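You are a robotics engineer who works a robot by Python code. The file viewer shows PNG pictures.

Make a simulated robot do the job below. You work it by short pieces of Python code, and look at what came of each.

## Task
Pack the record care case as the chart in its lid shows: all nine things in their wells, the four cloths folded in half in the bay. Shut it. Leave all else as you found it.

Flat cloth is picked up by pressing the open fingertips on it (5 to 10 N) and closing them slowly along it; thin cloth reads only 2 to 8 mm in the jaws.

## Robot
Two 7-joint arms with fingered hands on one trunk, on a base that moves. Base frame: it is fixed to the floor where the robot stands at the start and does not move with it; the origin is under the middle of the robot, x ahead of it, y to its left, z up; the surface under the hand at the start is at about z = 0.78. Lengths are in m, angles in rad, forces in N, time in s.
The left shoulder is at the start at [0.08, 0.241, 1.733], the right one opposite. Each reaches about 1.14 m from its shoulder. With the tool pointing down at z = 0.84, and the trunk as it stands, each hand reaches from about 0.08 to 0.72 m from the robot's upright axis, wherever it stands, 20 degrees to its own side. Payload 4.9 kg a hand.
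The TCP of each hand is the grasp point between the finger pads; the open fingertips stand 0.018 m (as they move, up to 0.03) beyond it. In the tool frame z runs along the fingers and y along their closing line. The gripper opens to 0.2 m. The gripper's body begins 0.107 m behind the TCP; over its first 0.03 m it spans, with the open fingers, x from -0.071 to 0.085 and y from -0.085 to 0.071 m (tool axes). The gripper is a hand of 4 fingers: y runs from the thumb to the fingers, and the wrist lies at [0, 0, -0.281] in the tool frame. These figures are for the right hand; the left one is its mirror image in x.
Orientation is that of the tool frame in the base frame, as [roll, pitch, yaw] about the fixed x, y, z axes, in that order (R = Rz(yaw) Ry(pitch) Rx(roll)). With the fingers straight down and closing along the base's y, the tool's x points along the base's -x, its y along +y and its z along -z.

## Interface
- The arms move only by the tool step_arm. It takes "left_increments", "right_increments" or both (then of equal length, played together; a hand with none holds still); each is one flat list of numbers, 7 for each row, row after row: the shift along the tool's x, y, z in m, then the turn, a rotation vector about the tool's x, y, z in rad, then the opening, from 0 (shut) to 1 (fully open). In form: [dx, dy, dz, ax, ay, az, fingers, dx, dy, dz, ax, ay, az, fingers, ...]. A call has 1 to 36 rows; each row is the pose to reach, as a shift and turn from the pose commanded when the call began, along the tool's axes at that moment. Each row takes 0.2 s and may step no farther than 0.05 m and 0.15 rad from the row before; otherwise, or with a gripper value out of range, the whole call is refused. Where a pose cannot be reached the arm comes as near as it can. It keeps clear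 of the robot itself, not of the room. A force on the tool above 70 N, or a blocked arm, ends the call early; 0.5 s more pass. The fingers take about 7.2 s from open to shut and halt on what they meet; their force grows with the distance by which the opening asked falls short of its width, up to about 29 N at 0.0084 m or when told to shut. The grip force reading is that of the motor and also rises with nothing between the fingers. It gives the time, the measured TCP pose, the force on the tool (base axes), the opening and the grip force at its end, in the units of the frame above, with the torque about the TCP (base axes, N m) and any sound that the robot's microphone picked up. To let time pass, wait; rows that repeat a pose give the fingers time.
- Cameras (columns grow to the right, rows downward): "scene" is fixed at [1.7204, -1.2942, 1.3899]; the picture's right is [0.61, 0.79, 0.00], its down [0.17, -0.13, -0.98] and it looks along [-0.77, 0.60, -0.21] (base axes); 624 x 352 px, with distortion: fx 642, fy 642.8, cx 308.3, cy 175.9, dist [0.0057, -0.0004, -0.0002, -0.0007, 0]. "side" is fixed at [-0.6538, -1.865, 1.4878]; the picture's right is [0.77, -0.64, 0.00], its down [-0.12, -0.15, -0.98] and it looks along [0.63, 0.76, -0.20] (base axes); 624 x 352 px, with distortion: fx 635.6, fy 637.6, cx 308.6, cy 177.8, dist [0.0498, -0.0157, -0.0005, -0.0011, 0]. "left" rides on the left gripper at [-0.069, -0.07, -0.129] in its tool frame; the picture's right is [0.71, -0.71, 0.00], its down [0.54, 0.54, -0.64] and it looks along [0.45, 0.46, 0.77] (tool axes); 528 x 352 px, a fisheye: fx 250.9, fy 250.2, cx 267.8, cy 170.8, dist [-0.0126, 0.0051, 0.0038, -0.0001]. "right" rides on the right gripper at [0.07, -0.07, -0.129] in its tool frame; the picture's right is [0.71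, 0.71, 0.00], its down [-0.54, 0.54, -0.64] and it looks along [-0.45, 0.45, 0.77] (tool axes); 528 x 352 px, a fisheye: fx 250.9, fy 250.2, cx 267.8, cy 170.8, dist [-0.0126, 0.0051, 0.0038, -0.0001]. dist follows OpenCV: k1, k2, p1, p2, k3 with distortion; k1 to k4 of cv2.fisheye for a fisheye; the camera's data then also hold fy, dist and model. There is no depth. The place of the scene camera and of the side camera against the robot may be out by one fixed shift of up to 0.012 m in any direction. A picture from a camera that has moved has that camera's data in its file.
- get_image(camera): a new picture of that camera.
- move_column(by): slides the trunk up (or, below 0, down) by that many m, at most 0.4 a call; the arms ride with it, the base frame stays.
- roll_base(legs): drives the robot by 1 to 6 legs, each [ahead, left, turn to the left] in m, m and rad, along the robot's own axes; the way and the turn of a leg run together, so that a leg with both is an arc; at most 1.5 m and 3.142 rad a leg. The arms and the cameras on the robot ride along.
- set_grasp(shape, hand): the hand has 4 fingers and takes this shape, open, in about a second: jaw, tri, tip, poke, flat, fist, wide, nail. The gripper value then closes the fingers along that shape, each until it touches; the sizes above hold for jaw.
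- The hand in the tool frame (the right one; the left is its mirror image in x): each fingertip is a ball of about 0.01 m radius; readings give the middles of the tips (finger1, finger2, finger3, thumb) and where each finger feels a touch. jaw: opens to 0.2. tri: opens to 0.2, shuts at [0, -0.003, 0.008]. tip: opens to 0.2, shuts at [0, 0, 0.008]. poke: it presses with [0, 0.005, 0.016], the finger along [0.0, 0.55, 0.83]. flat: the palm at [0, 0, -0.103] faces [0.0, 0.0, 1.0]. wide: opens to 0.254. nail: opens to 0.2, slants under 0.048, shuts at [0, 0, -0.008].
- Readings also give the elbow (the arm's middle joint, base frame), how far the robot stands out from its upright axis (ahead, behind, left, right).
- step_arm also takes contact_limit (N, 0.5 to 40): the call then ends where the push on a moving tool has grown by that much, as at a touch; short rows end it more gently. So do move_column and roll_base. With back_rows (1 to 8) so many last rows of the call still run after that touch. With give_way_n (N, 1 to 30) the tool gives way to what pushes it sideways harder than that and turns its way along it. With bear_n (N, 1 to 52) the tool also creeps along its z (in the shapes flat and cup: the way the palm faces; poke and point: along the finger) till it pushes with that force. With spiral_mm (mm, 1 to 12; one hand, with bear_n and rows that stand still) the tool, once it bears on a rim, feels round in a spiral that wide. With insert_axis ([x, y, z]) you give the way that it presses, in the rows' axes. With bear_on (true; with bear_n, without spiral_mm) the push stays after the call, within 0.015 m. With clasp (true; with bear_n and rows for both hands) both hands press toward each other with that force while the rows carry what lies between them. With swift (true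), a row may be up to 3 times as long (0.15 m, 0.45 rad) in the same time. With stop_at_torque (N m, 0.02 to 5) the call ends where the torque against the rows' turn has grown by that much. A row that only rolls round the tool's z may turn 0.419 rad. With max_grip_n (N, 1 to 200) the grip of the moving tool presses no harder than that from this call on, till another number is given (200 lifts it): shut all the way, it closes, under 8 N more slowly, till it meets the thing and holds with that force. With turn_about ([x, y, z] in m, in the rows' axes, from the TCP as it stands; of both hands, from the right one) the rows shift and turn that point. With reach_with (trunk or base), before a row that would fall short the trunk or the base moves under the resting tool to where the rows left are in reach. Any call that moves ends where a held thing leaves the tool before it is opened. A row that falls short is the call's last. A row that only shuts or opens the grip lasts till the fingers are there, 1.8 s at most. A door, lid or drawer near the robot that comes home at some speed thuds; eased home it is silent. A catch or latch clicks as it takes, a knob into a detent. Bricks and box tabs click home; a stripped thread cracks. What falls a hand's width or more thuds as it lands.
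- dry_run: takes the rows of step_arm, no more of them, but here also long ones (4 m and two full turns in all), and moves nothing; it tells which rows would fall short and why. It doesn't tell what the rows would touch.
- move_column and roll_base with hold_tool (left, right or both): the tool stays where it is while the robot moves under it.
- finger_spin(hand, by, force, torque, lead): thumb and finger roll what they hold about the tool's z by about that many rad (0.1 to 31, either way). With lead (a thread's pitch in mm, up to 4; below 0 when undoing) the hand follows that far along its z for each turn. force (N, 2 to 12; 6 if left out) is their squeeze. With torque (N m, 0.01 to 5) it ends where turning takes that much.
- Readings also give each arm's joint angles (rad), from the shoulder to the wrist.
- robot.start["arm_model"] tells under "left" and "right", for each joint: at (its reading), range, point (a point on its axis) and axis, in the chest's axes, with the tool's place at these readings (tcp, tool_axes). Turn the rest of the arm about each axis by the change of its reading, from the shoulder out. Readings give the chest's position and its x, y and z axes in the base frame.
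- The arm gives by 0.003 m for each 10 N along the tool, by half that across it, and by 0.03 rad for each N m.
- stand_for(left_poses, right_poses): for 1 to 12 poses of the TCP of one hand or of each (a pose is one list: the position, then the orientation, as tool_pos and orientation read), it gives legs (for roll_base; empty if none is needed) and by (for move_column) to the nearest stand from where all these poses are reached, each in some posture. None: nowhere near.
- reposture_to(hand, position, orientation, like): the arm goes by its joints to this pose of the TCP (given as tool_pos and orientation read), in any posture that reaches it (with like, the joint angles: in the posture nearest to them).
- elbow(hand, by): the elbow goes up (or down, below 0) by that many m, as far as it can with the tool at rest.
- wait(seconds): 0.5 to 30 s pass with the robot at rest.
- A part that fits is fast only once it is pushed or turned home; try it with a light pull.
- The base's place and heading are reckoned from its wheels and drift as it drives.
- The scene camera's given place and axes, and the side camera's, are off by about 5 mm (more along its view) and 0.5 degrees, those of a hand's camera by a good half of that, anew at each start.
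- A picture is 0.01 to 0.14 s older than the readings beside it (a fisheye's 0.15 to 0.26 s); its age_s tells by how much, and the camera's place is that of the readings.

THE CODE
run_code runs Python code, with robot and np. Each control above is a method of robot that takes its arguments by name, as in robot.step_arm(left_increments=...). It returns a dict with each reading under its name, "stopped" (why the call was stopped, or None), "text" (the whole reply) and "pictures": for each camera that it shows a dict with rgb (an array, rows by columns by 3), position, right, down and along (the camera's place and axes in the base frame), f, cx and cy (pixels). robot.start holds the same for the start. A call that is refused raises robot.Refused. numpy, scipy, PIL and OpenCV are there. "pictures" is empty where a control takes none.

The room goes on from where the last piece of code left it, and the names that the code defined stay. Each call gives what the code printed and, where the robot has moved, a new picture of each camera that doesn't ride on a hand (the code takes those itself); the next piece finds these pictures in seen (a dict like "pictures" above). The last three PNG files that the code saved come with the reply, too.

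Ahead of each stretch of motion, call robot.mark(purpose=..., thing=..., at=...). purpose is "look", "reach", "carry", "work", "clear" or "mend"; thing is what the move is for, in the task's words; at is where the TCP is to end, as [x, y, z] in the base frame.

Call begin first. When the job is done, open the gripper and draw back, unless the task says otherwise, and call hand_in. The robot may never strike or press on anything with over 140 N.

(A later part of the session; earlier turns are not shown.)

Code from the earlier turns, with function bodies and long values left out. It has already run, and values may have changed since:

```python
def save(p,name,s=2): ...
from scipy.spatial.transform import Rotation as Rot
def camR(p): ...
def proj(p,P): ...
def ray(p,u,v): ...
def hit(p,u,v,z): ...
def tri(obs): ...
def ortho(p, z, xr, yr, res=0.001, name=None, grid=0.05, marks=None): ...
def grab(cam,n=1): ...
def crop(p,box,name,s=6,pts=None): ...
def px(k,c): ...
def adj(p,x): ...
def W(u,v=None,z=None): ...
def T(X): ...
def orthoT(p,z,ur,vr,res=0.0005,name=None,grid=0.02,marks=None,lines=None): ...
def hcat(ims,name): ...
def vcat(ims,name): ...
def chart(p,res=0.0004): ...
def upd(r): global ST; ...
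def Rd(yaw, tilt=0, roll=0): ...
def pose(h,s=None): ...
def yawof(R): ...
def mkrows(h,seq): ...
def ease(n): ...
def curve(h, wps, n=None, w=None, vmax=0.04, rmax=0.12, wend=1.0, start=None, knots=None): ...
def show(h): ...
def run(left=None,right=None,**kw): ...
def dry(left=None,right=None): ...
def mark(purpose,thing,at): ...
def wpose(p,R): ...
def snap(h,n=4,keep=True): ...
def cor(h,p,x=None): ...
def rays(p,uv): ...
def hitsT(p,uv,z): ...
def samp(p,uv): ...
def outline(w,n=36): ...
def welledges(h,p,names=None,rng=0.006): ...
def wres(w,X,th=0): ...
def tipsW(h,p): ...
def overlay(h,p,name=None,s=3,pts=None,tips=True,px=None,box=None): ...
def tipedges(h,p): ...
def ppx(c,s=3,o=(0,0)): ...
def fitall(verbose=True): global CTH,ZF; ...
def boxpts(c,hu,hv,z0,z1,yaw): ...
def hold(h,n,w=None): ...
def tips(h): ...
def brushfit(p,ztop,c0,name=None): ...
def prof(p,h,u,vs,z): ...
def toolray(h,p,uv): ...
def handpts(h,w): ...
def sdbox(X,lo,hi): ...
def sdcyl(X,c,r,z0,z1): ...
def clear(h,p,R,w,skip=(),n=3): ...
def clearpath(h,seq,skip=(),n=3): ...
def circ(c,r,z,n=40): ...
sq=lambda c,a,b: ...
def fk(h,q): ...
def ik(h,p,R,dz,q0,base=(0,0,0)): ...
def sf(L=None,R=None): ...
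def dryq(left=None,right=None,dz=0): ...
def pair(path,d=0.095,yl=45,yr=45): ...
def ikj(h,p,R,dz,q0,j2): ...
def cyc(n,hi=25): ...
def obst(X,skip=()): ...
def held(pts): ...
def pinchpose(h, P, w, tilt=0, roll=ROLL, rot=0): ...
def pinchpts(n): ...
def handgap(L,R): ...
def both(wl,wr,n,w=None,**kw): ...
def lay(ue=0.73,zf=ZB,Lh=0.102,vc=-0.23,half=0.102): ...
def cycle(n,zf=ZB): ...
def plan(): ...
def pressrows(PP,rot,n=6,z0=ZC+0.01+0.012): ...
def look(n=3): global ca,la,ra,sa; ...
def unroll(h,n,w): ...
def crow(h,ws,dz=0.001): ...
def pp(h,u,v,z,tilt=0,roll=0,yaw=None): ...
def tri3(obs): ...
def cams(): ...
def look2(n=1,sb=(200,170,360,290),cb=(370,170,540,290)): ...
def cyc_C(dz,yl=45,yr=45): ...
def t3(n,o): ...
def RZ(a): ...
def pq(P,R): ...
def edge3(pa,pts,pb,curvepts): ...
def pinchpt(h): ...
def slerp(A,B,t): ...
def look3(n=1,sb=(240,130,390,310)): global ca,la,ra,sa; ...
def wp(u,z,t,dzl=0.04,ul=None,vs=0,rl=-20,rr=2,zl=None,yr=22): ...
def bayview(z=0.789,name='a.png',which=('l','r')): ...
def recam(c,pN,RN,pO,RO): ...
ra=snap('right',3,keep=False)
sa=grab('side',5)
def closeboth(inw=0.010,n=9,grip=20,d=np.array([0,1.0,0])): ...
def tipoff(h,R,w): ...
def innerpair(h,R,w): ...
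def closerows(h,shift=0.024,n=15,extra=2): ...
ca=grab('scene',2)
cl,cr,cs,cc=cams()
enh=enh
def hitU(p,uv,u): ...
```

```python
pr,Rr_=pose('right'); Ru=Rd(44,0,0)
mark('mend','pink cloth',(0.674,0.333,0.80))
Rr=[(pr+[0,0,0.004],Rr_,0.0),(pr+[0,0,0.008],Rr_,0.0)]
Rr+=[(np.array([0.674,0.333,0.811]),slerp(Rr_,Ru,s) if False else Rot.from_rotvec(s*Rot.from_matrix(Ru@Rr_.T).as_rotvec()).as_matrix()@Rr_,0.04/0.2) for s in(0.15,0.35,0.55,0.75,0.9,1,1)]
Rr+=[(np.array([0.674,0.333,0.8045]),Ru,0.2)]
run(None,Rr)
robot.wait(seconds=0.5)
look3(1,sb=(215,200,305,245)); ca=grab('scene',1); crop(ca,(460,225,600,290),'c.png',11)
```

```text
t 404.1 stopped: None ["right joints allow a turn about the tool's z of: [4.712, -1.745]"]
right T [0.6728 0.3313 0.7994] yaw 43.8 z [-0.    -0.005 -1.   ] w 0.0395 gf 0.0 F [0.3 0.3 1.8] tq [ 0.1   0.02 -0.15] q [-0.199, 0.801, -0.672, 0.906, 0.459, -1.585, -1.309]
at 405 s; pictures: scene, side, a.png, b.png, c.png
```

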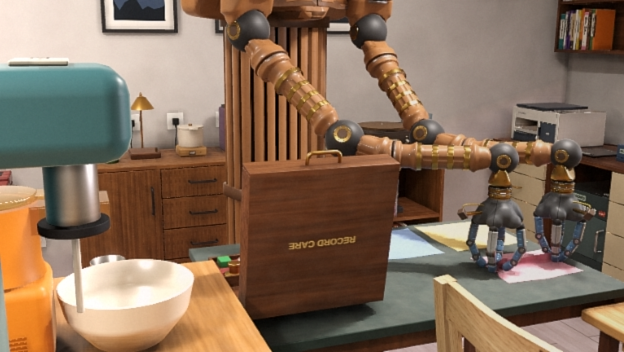

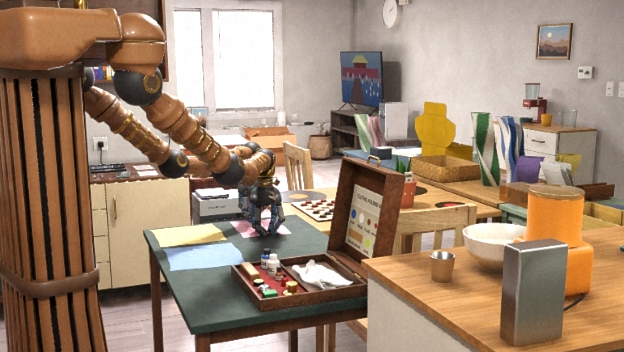

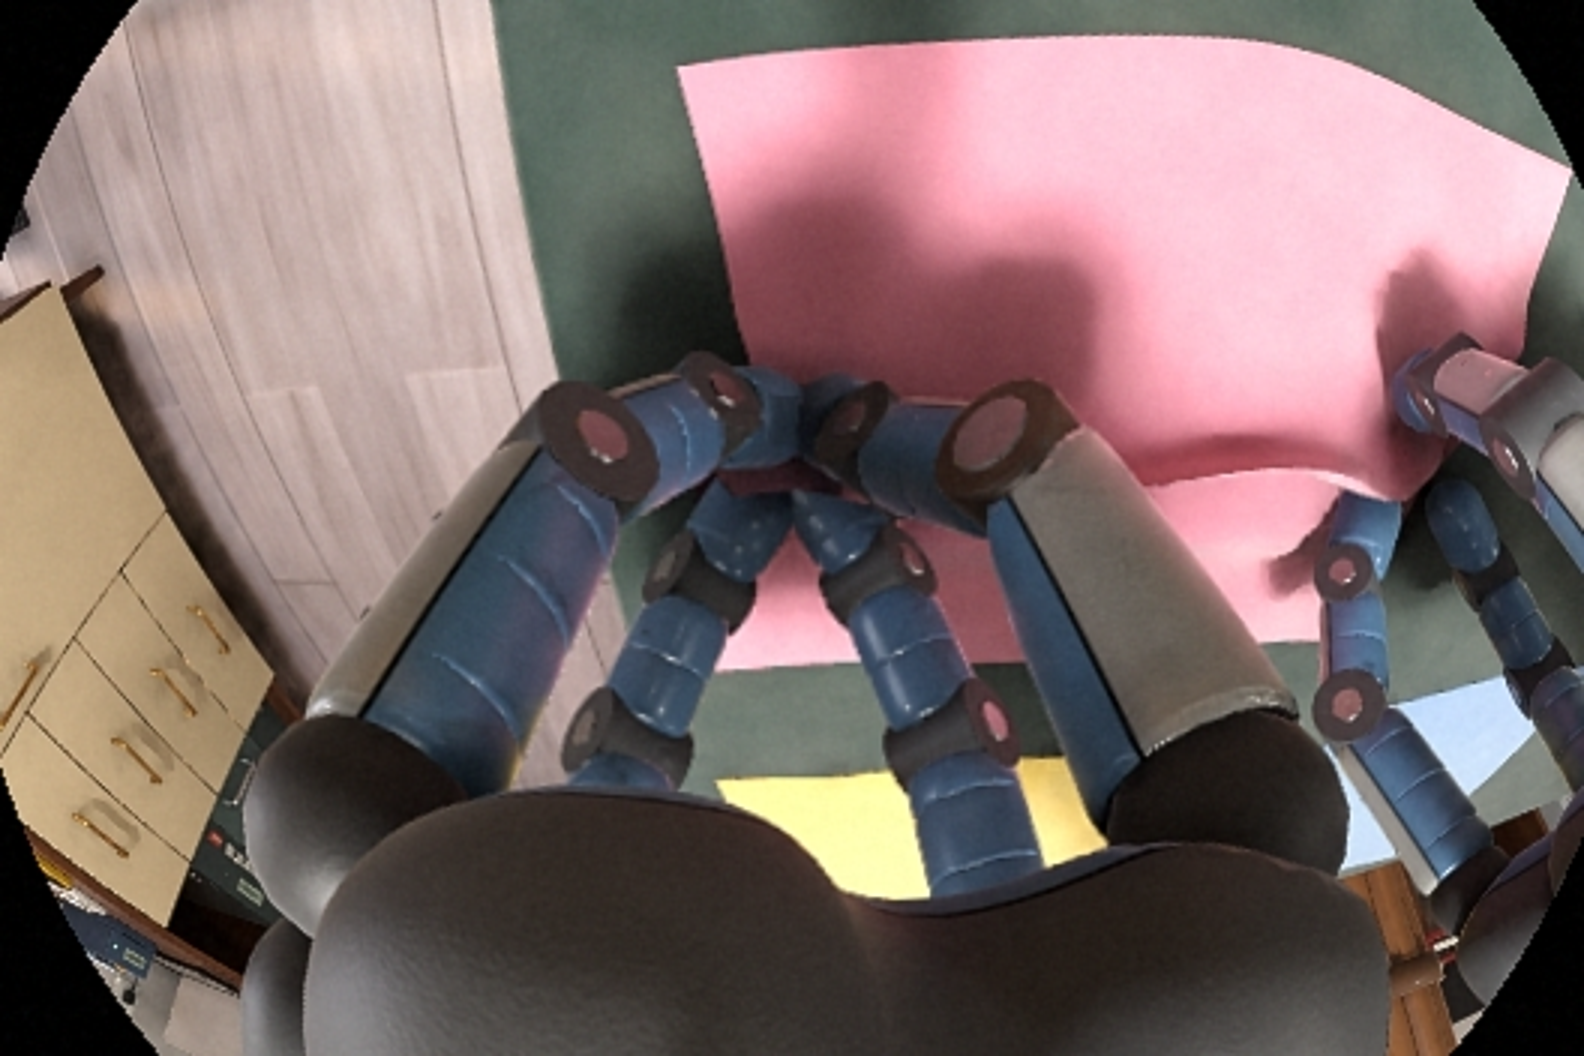

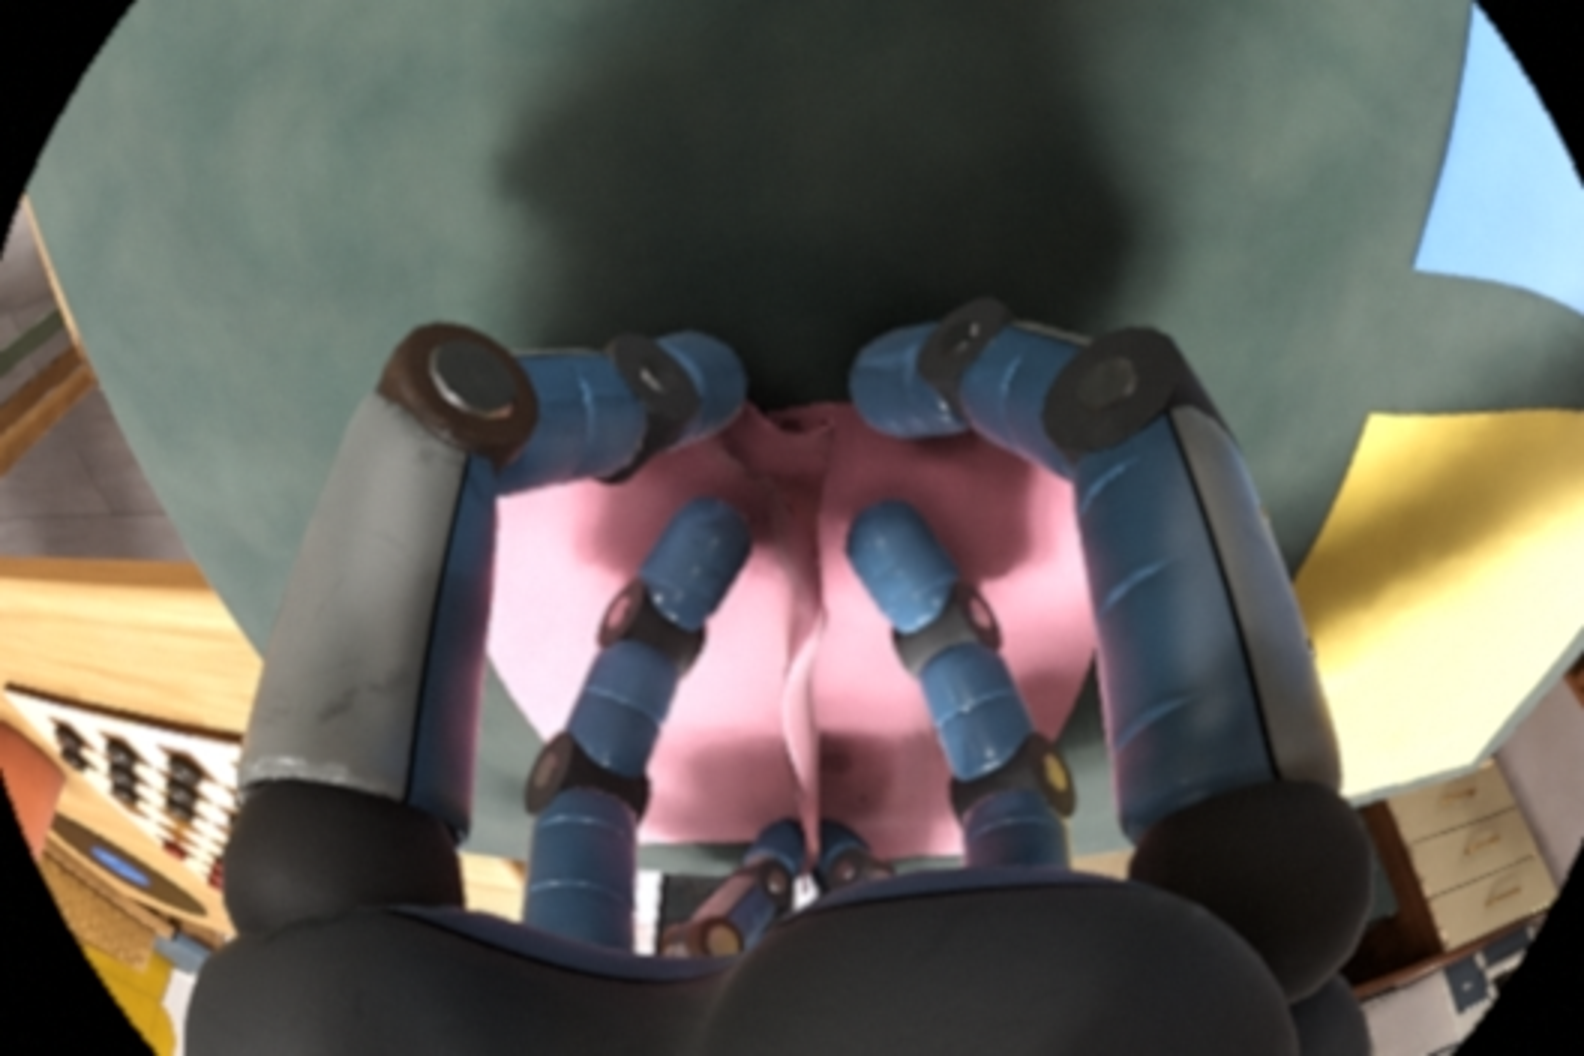

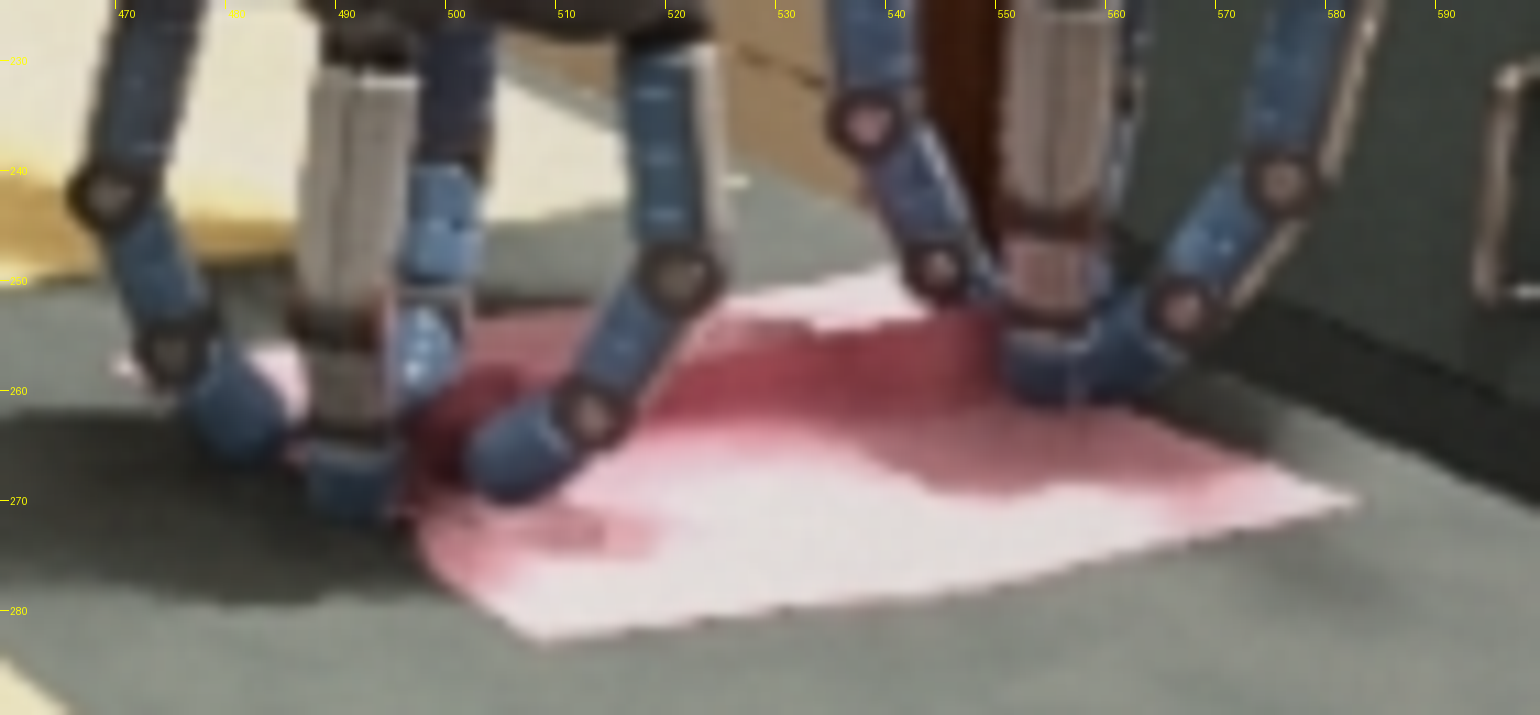

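```python
run(None,hold('right',3),bear_n=6)
r=run(None,closerows('right',0.006,7,2),bear_n=6,max_grip_n=12)
robot.wait(seconds=0.5)
print(tips('right').round(4))
look3(1,sb=(215,200,305,245)); ca=grab('scene',1); crop(ca,(460,225,600,290),'c.png',11)
```

```text
t 405.6 stopped: None ["right joints allow a turn about the tool's z of: [4.712, -1.745]"]
right T [0.6731 0.3319 0.799 ] yaw 43.8 z [-0.    -0.003 -1.   ] w 0.0395 gf 0.1 F [0.1 1.  5.3] tq [ 0.13  0.11 -0.17] q [-0.199, 0.801, -0.67, 0.902, 0.459, -1.58, -1.311]
t 409.3 stopped: None ["right joints allow a turn about the tool's z of: [4.712, -1.745]"]
right T [0.674  0.3368 0.8016] yaw 43.7 z [-0.001 -0.009 -1.   ] w 0.0 gf 12.0 F [-1.  -2.2  5.9] tq [ 0.2  -0.04 -0.14] q [-0.216, 0.82, -0.667, 0.873, 0.463, -1.576, -1.311]
tips [[0.0073, 0.0028, 0.0121], [-0.0007, 0.013, 0.0084], [-0.0185, -0.0024, 0.0071], [-0.0003, -0.009, 0.0112]]
[[0.6668 0.3336 0.7895]
 [0.6655 0.3466 0.7931]
 [0.689  0.3478 0.7944]
 [0.6804 0.3304 0.7904]]
at 410 s; pictures: scene, side, a.png, b.png, c.png
```

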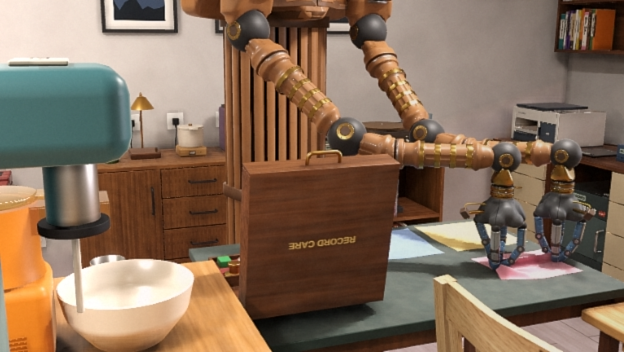

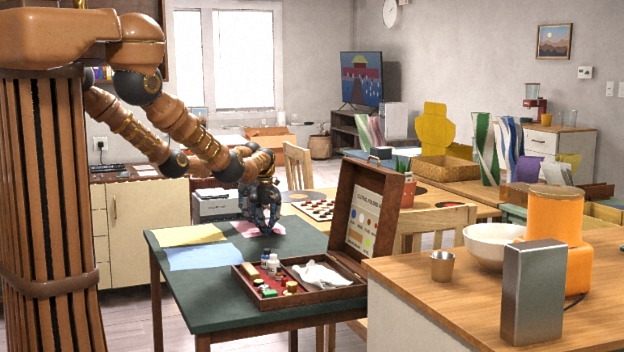

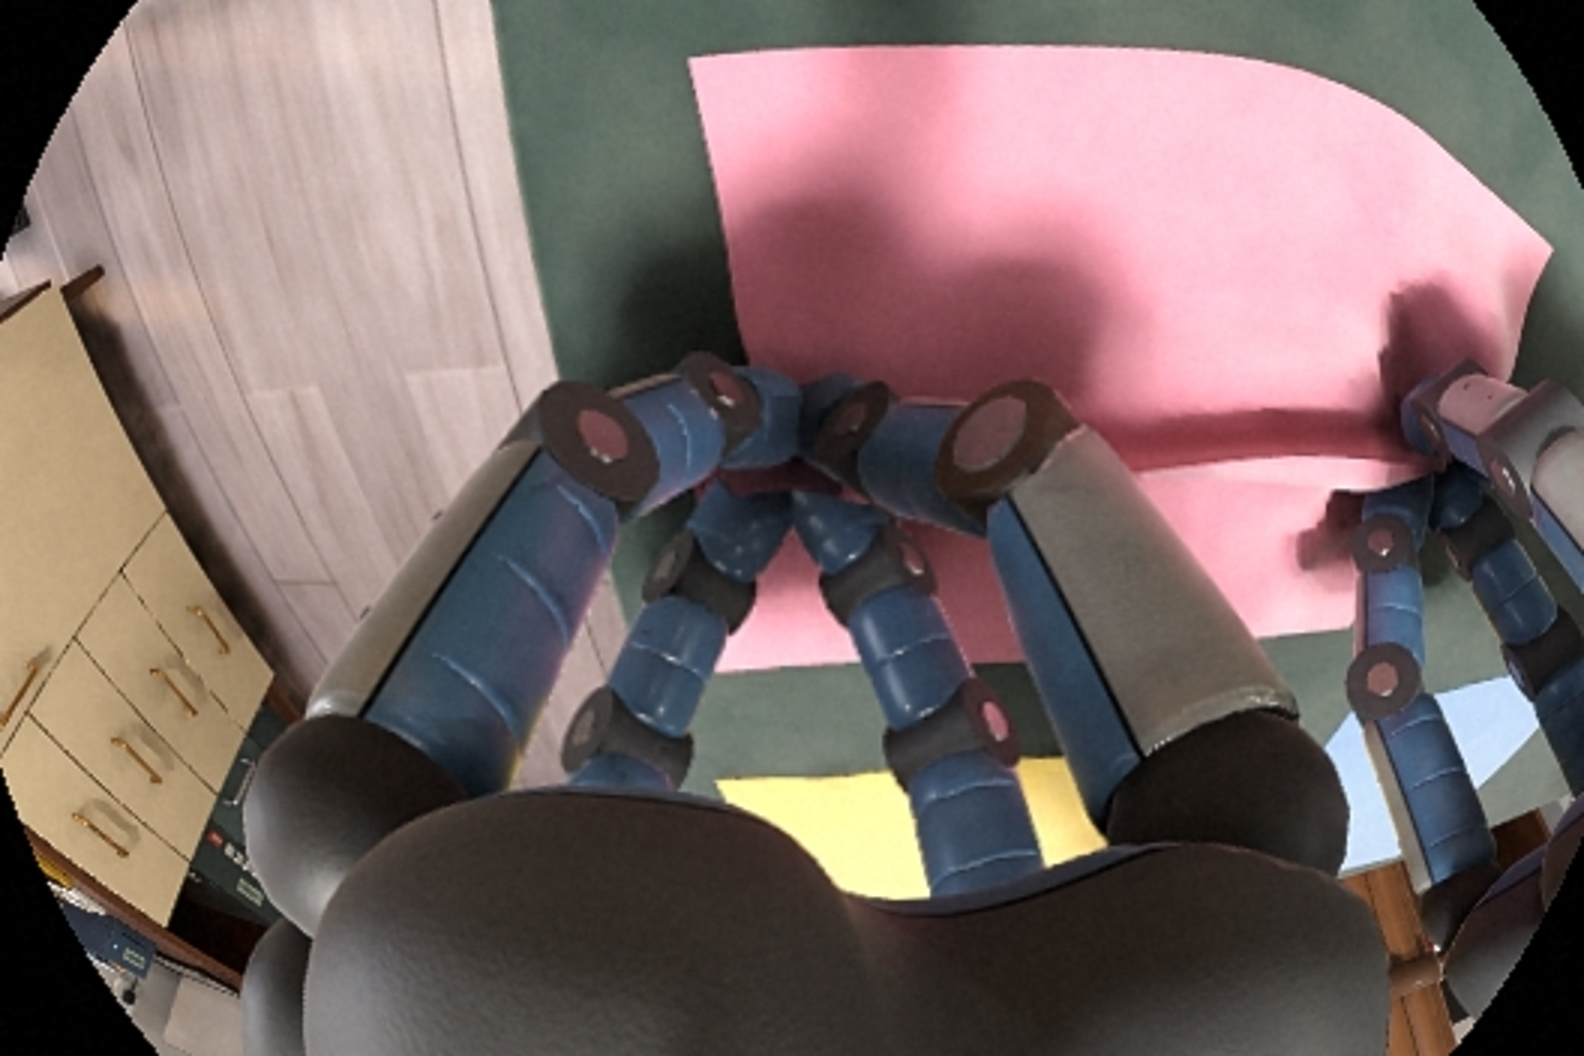

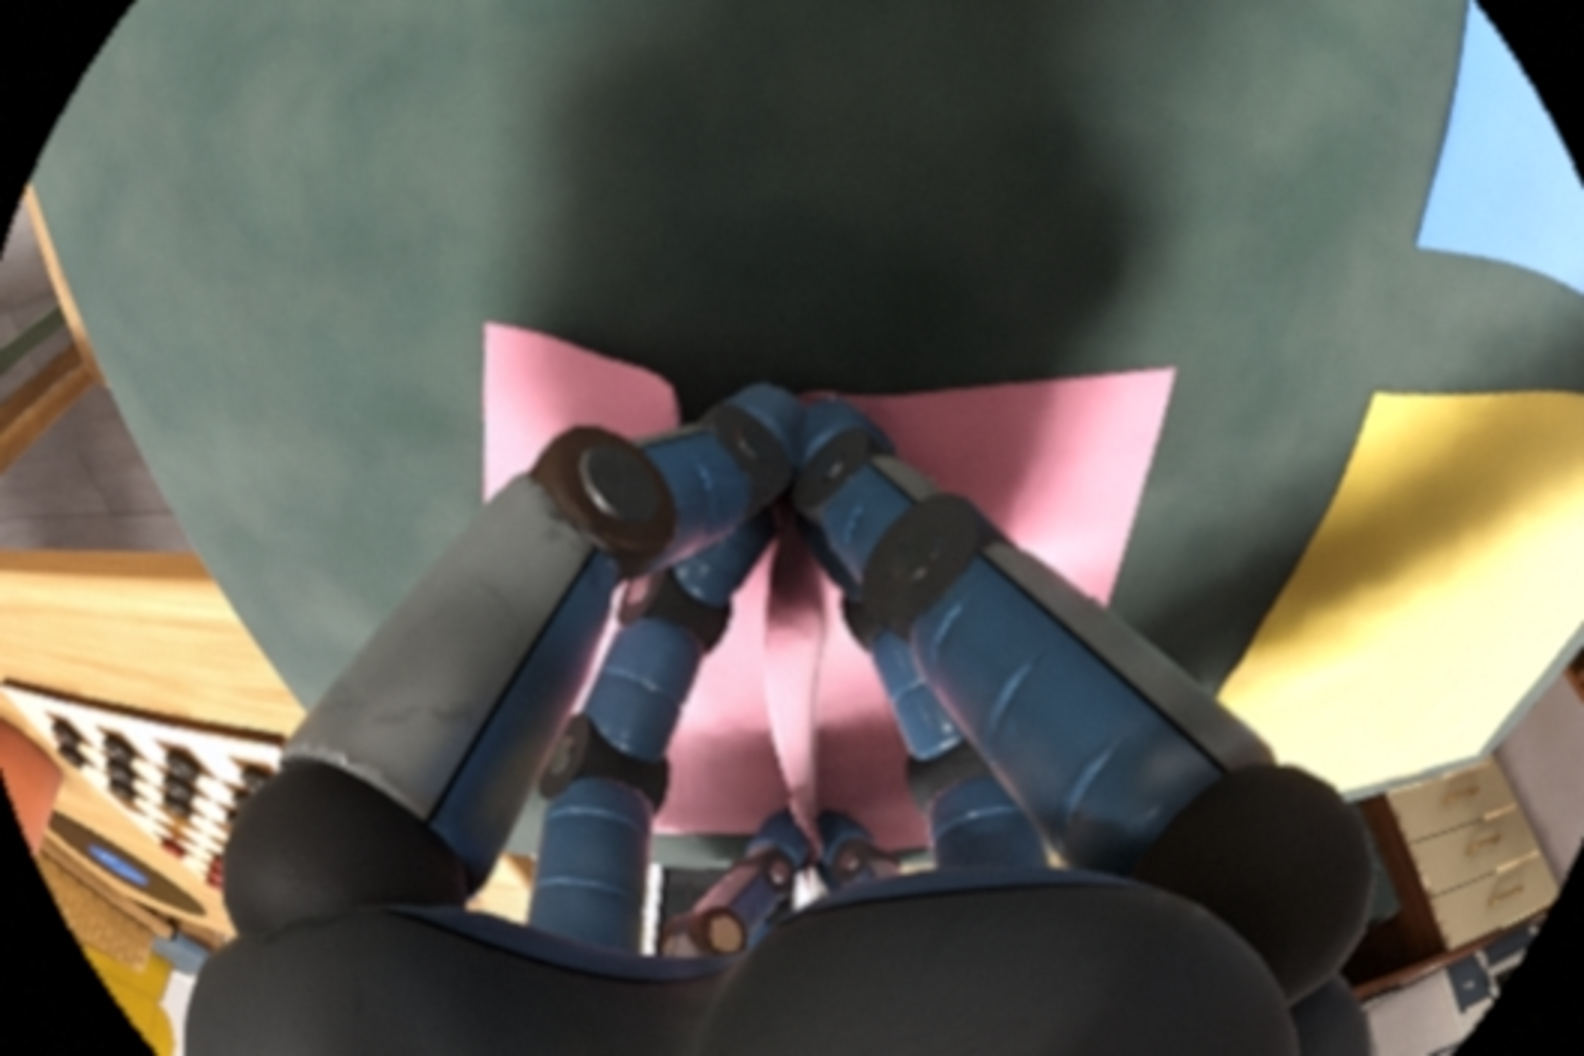

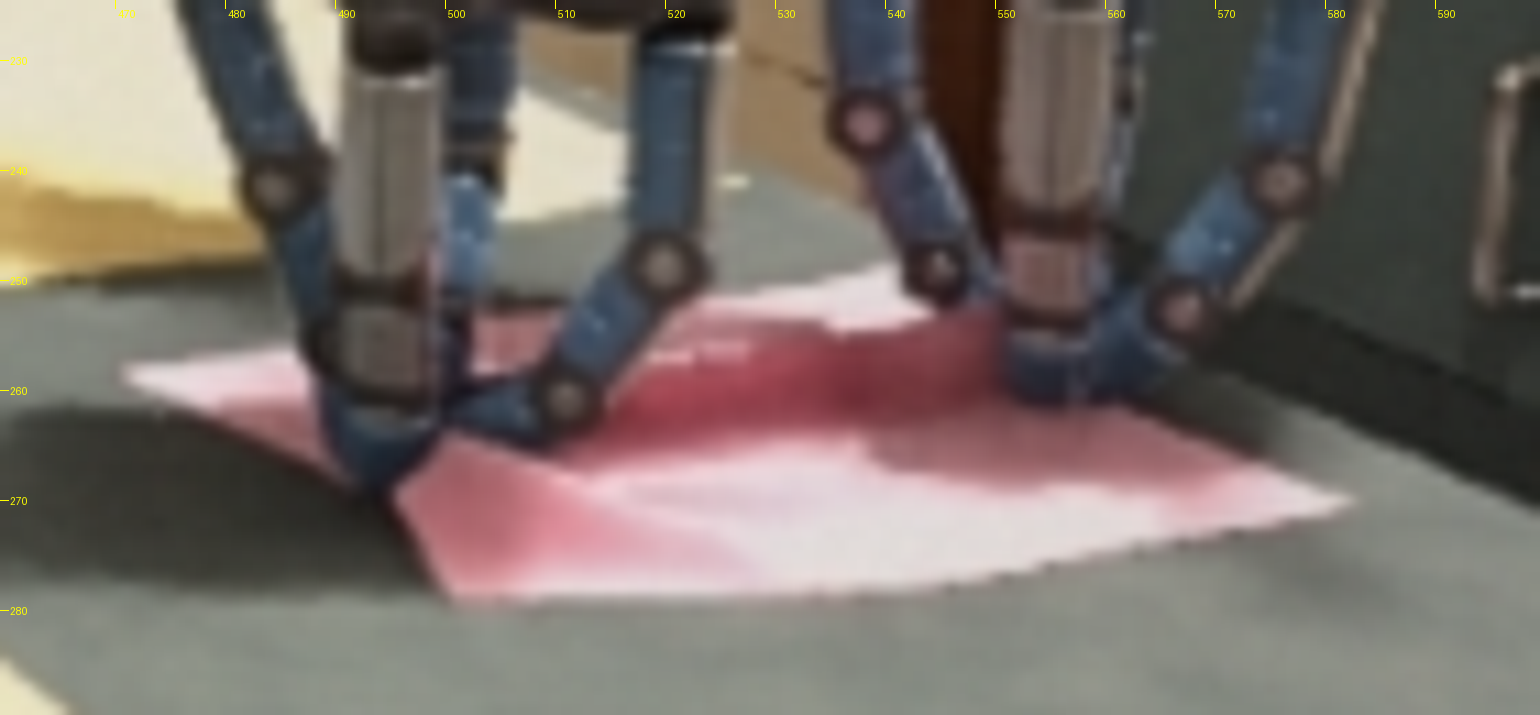

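```python
pl,Rl=pose('left'); pr,Rr_=pose('right')
mark('work','pink cloth',(0.672,0.528,0.945))
L,Rr=both([((pl[0],pl[1],0.83),None),((0.665,pl[1]-0.001,0.945),Rl)],[((pr[0],pr[1],0.83),None),((0.665,pr[1]+0.001,0.945),Rr_)],n=14)
r=run(L,Rr)
robot.wait(seconds=0.5)
print(tips('left').round(4)); print(tips('right').round(4))
look3(1,sb=(190,130,340,290))
ca=grab('scene',1); crop(ca,(440,150,610,300),'c.png',7)
```

```text
t 413.1 stopped: None ["left joints allow a turn about the tool's z of: [5.411, -1.571]", "right joints allow a turn about the tool's z of: [4.712, -1.92]"]
left T [0.6644 0.5295 0.9435] yaw 43.4 z [-0.002 -0.001 -1.   ] w 0.0 gf 12.2 F [-0.9 -1.   0.9] tq [ 0.29 -0.13  0.06] q [-0.222, 0.757, 0.513, 1.311, -0.374, -1.969, 1.695]
right T [0.6641 0.3381 0.942 ] yaw 43.8 z [-0.001 -0.006 -1.   ] w 0.0 gf 11.8 F [ 0.5 -0.3 -1.4] tq [ 0.12  0.17 -0.22] q [-0.171, 0.857, -0.639, 1.171, 0.487, -1.881, -1.237]
tips [[-0.0111, -0.0008, 0.0094], [0.0005, 0.0145, 0.0087], [0.0107, 0.0042, 0.01], [0.0, -0.0093, 0.0088]]
[[0.673  0.5366 0.9341]
 [0.654  0.5397 0.9348]
 [0.6537 0.5252 0.9335]
 [0.6708 0.5228 0.9347]]
tips [[0.0073, 0.0028, 0.0121], [-0.001, 0.0132, 0.0086], [-0.0185, -0.0024, 0.0071], [-0.0003, -0.009, 0.0112]]
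[[0.6569 0.335  0.9299]
 [0.6557 0.3482 0.9333]
 [0.6791 0.3491 0.9348]
 [0.6706 0.3317 0.9308]]
at 414 s; pictures: scene, side, a.png, b.png, c.png
```

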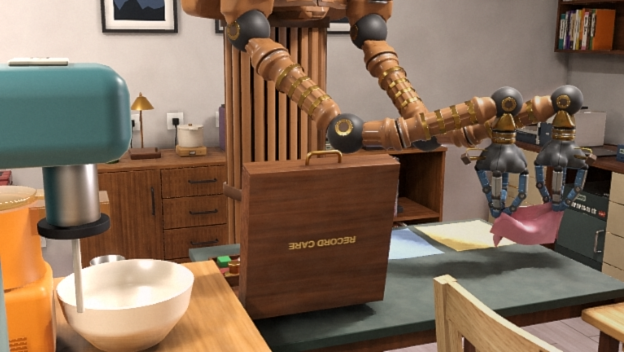

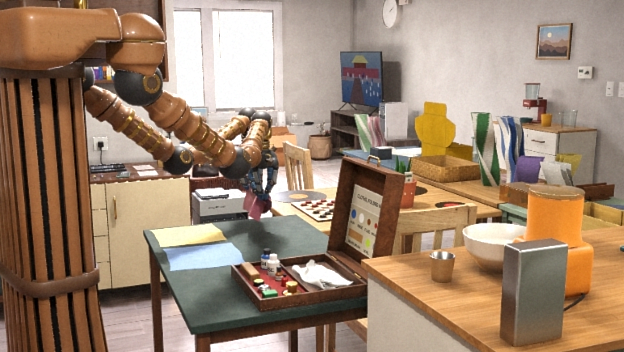

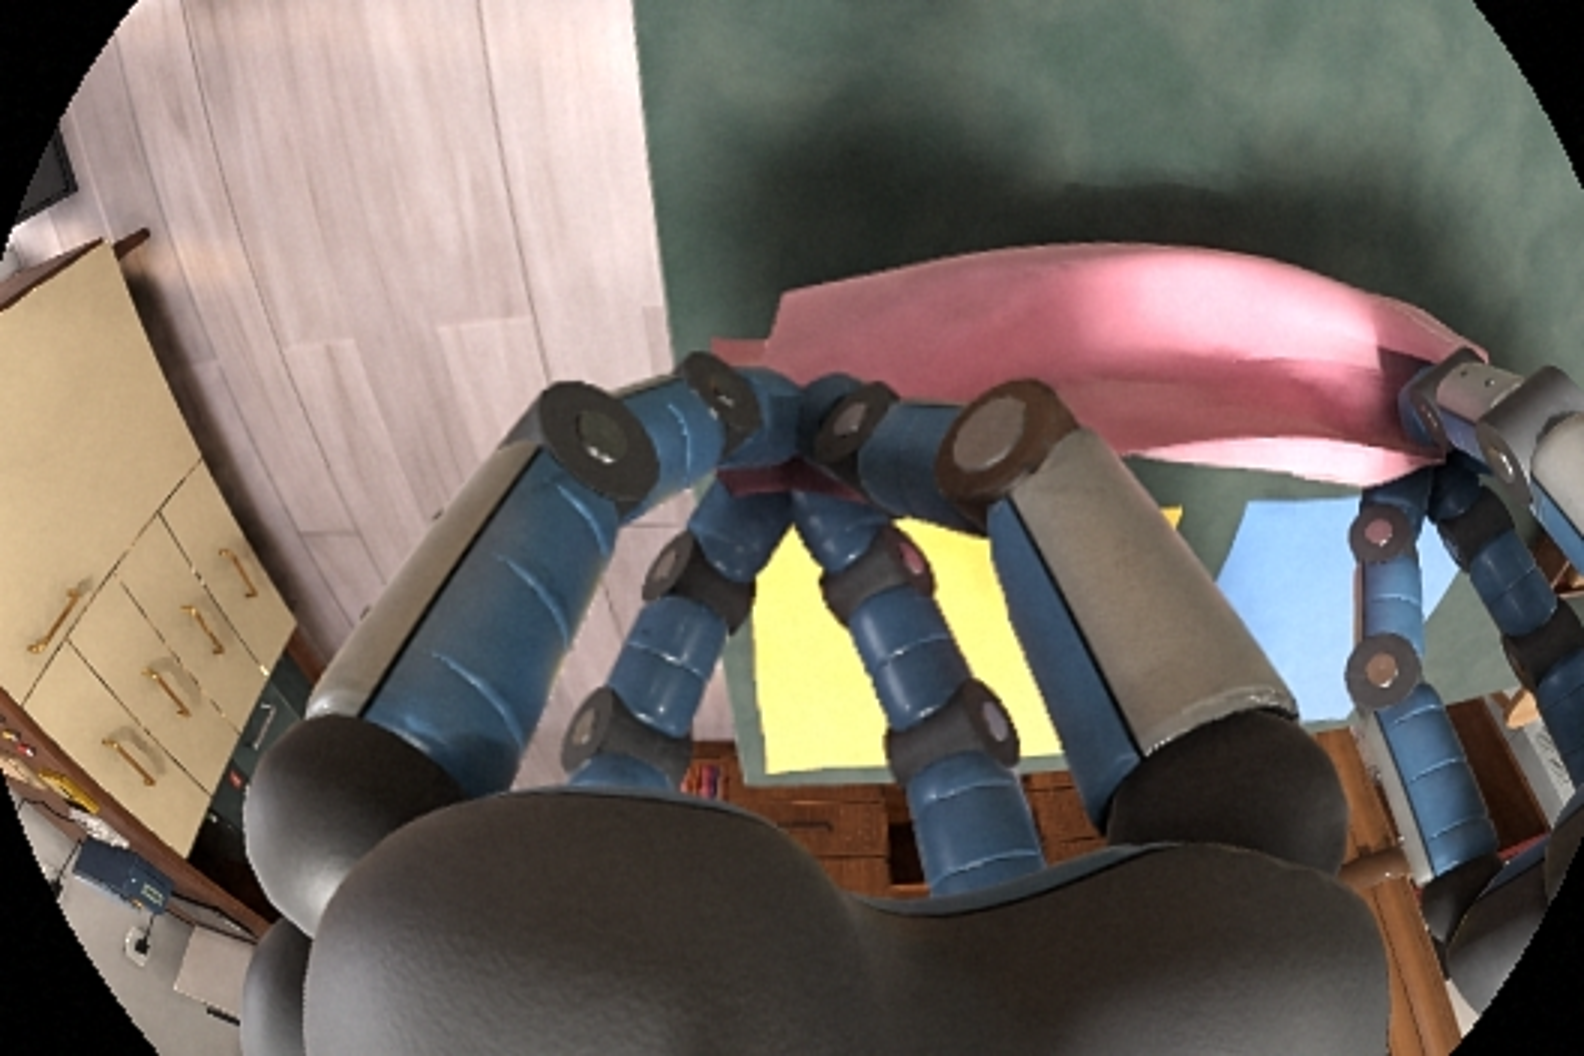

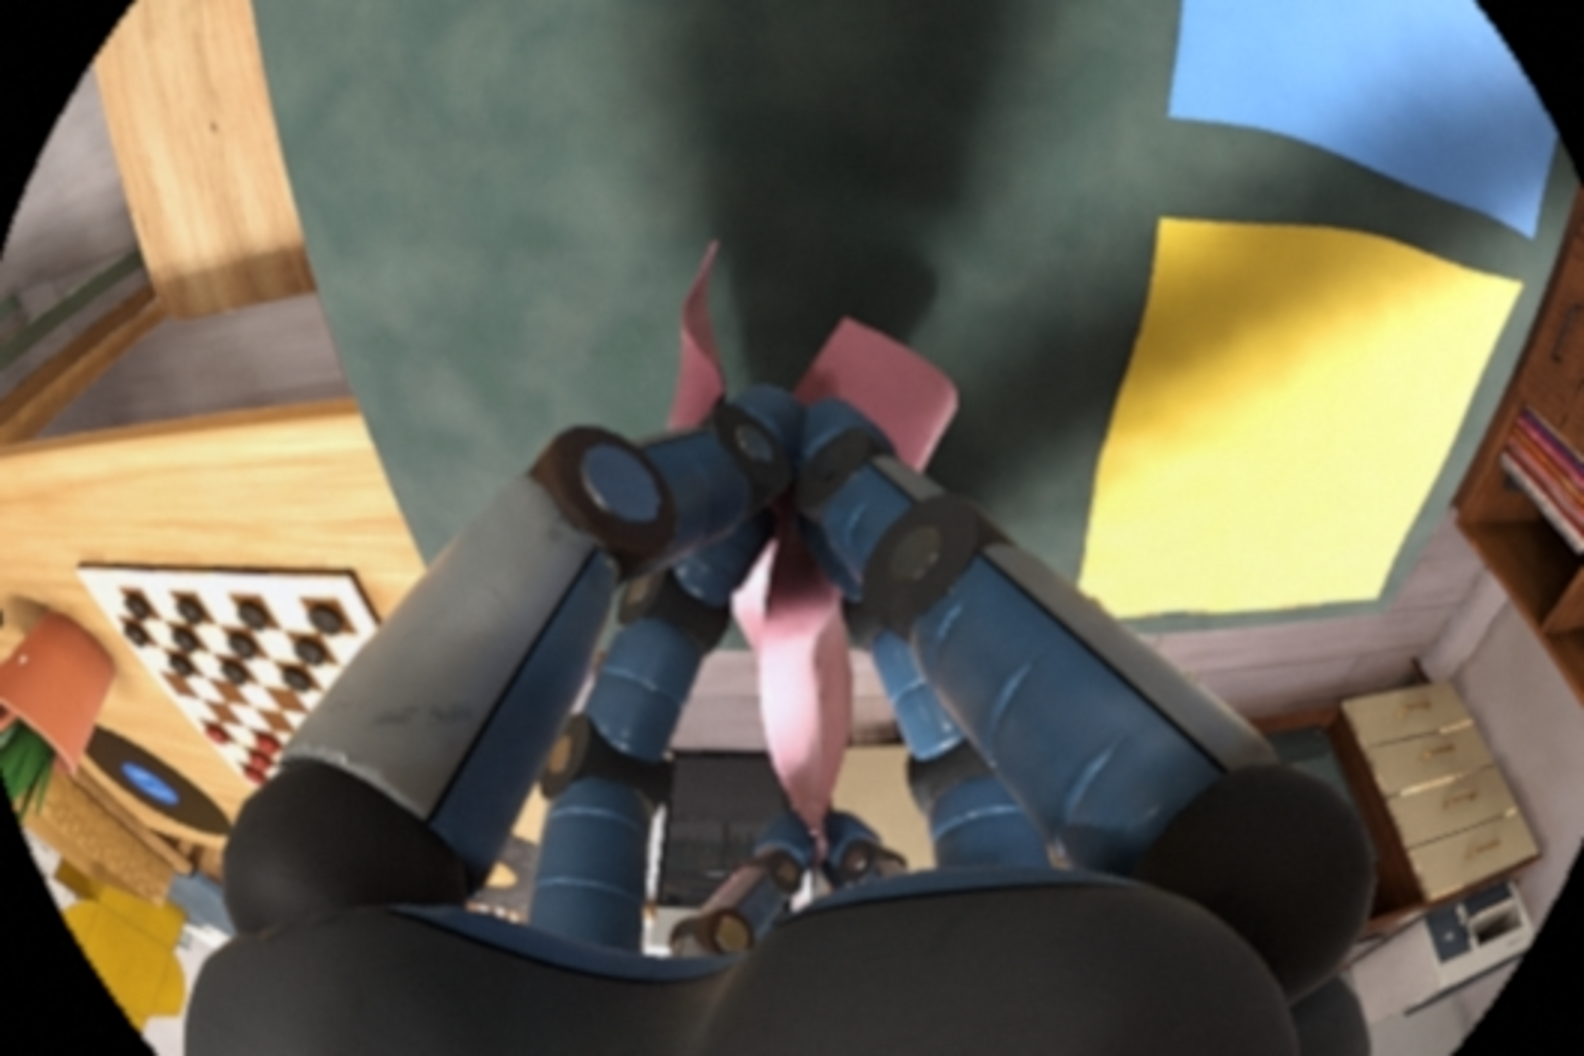

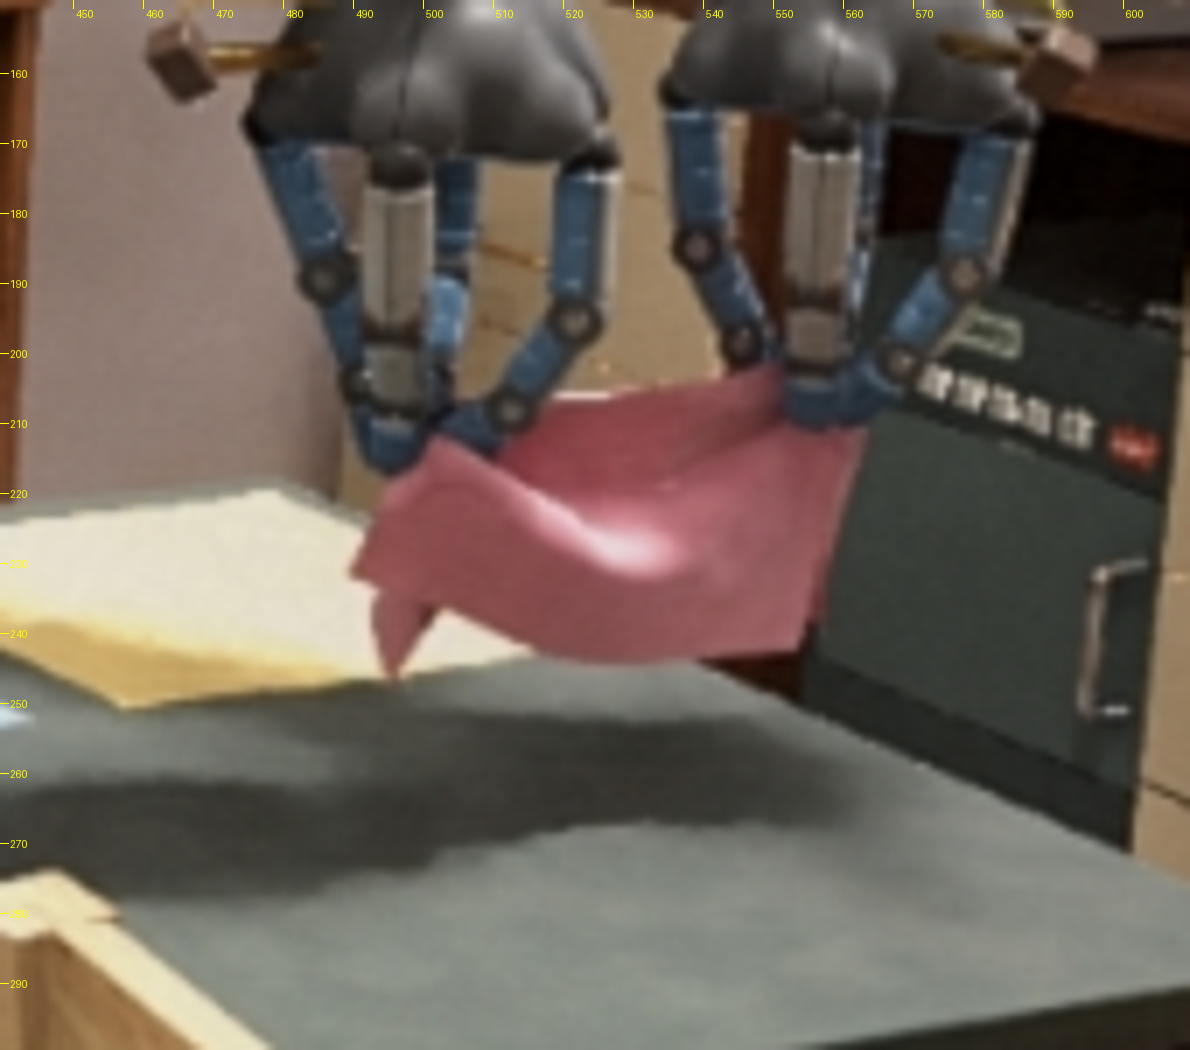

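```python
VL,VR=-0.134,-0.3255
for (u,z) in((0.72,0.90),(0.70,0.885),(0.66,0.86),(0.64,0.85),(0.63,0.84),(0.625,0.83)):
    for tilt in(10,20,30,40):
        a=pp('left',u,VL,z,tilt,0,43.4); b=pp('right',u,VR,z,tilt,0,43.8)
        print(u,z,tilt,clear('left',*a,0.045,n=2),clear('right',*b,0.045,n=2))
```

```text
0.72 0.9 10 [('lid', 0.0093), ('lwall', 0.0784)] [('lid', 0.011), ('counter', 0.0519)]
0.72 0.9 20 [('lid', 0.0219), ('lwall', 0.0752)] [('lid', 0.0236), ('counter', 0.0542)]
0.72 0.9 30 [('lid', 0.0339), ('lwall', 0.0723)] [('lid', 0.0347), ('counter', 0.0557)]
0.72 0.9 40 [('lid', 0.0403), ('lwall', 0.0697)] [('lid', 0.0406), ('counter', 0.0564)]
0.7 0.885 10 [('lid', 0.0257), ('lwall', 0.0648)] [('lid', 0.0276), ('counter', 0.0446)]
0.7 0.885 20 [('lid', 0.0385), ('lwall', 0.0617)] [('lid', 0.0404), ('counter', 0.0471)]
0.7 0.885 30 [('lid', 0.0496), ('lwall', 0.0589)] [('counter', 0.0487), ('lid', 0.0504)]
0.7 0.885 40 [('lid', 0.0542), ('lwall', 0.0564)] [('counter', 0.0495), ('lid', 0.0545)]
0.66 0.86 10 [('lwall', 0.0438), ('rinse', 0.0559)] [('counter', 0.0346), ('rwall', 0.0446)]
0.66 0.86 20 [('lwall', 0.0412), ('rinse', 0.0432)] [('counter', 0.0379), ('rwall', 0.0419)]
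0.66 0.86 30 [('rinse', 0.0317), ('wash', 0.0384)] [('rwall', 0.0395), ('counter', 0.0437)]
0.66 0.86 40 [('rinse', 0.0223), ('wash', 0.0287)] [('rwall', 0.0359), ('red', 0.0395)]
0.64 0.85 10 [('rinse', 0.0341), ('lwall', 0.0365)] [('rwall', 0.0375), ('counter', 0.0382)]
0.64 0.85 20 [('rinse', 0.0221), ('wash', 0.0285)] [('rwall', 0.0352), ('div', 0.0369)]
0.64 0.85 30 [('rinse', 0.01), ('wash', 0.0191)] [('red', 0.0308), ('div', 0.0314)]
0.64 0.85 40 [('rinse', 0.0007), ('wash', 0.0105)] [('red', 0.0185), ('weight', 0.0234)]
0.63 0.84 10 [('rinse', 0.0203), ('wash', 0.0259)] [('div', 0.0263), ('rwall', 0.0316)]
0.63 0.84 20 [('rinse', 0.0083), ('wash', 0.0168)] [('div', 0.0229), ('red', 0.0287)]
0.63 0.84 30 [('rinse', -0.003), ('wash', 0.009)] [('red', 0.0171), ('div', 0.0179)]
0.63 0.84 40 [('rinse', -0.0118), ('wash', 0.0007)] [('red', 0.0046), ('div', 0.0115)]
0.625 0.83 10 [('rinse', 0.0103), ('div', 0.0159)] [('div', 0.016), ('rwall', 0.026)]
0.625 0.83 20 [('rinse', -0.0016), ('wash', 0.0097)] [('div', 0.0119), ('red', 0.018)]
0.625 0.83 30 [('rinse', -0.0102), ('wash', 0.0019)] [('red', 0.0062), ('div', 0.0068)]
0.625 0.83 40 [('rinse', -0.0176), ('wash', -0.0048)] [('red', -0.006), ('div', 0.0006)]
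at 414 s; pictures: none, as the robot has not moved
```

```python
VL,VR=-0.125,-0.3165
YL,YR=43.4,43.8
def lay(u,z,tilt): return pp('left',u,VL,z,tilt,0,YL),pp('right',u,VR,z,tilt,0,YR)
a1=pp('left',0.66,0.25,0.95,15,0,YL); b1=pp('right',0.66,0.25-0.1915,0.95,15,0,YR)
a2=pp('left',0.675,-0.03,0.95,25,0,YL); b2=pp('right',0.675,-0.03-0.1915,0.95,25,0,YR)
a3,b3=lay(0.70,0.935,27)
L,Rr=both([a1,a2,a3],[b1,b2,b3],n=26)
print(len(L)); clearpath('left',L); clearpath('right',Rr); print(handgap(L,Rr))
d=[np.linalg.norm((p+R@[0,0,0.008])-(q+S@[0,0,0.008])) for (p,R,_),(q,S,_) in zip(L,Rr)]; print(np.round([min(d),max(d)],4))
r=dry(L,Rr)
print(dryq([lay(0.705,0.90,27)[0],lay(0.66,0.87,27)[0],lay(0.632,0.85,22)[0]],[lay(0.705,0.90,27)[1],lay(0.66,0.87,27)[1],lay(0.632,0.85,22)[1]]))
```

```text
26
clear [('lid', (0.0625, 25)), ('lwall', (0.1125, 24)), ('back', (0.1178, 25))]
clear [('lid', (0.0672, 25)), ('counter', (0.0847, 25)), ('back', (0.1178, 25))]
(0.0701, 1)
[0.1914 0.1915]
every row is in reach
left fingertips at the last pose, as now bent (base frame): [[0.637, -0.332, 0.938], [0.621, -0.324, 0.93], [0.617, -0.337, 0.928], [0.631, -0.345, 0.937]]
right fingertips at the last pose, as now bent (base frame): [[0.564, -0.519, 0.926], [0.564, -0.505, 0.928], [0.584, -0.511, 0.94], [0.573, -0.526, 0.933]]
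every row is in reach
at 414 s; pictures: scene, side
```

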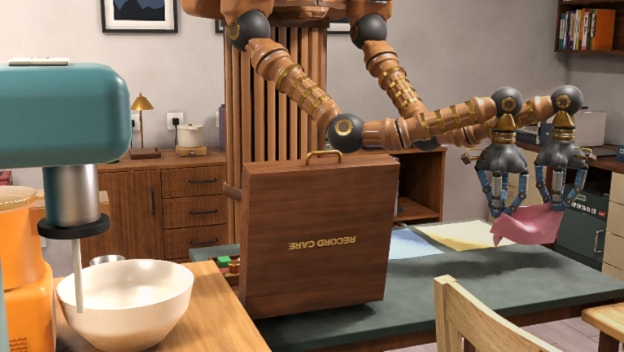

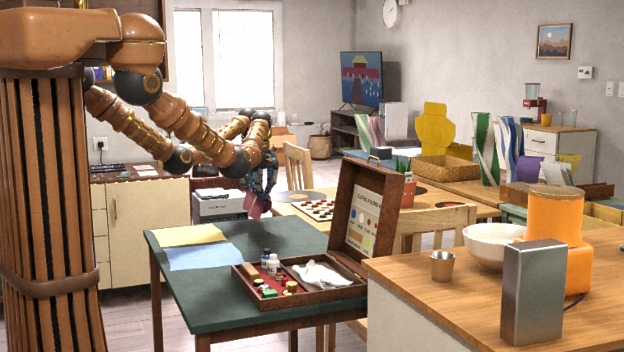

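```python
mark('carry','pink cloth',lay(0.632,0.85,22)[0][0])
r=run(L,Rr)
robot.wait(seconds=0.5)
look3(1)
```

```text
t 420.8 stopped: None ["left joints allow a turn about the tool's z of: [6.283, -0.349]", "right joints allow a turn about the tool's z of: [5.411, -2.618]"]
left T [ 0.6963 -0.1259  0.941 ] yaw 46.4 z [ 0.452 -0.002 -0.892] w 0.0 gf 12.1 F [ 0.7 -1.5  0.8] tq [0.39 0.21 0.27] q [-1.126, 0.62, 0.344, 1.407, -0.408, -1.555, 2.723]
right T [ 0.6978 -0.3187  0.9395] yaw 47.2 z [ 0.452  0.005 -0.892] w 0.0 gf 12.1 F [0.2 1.9 0.4] tq [-0.09  0.17 -0.36] q [1.805, 0.433, -1.463, 2.159, 0.403, -1.681, -2.117]
at 422 s; pictures: scene, side, a.png, b.png, c.png
```

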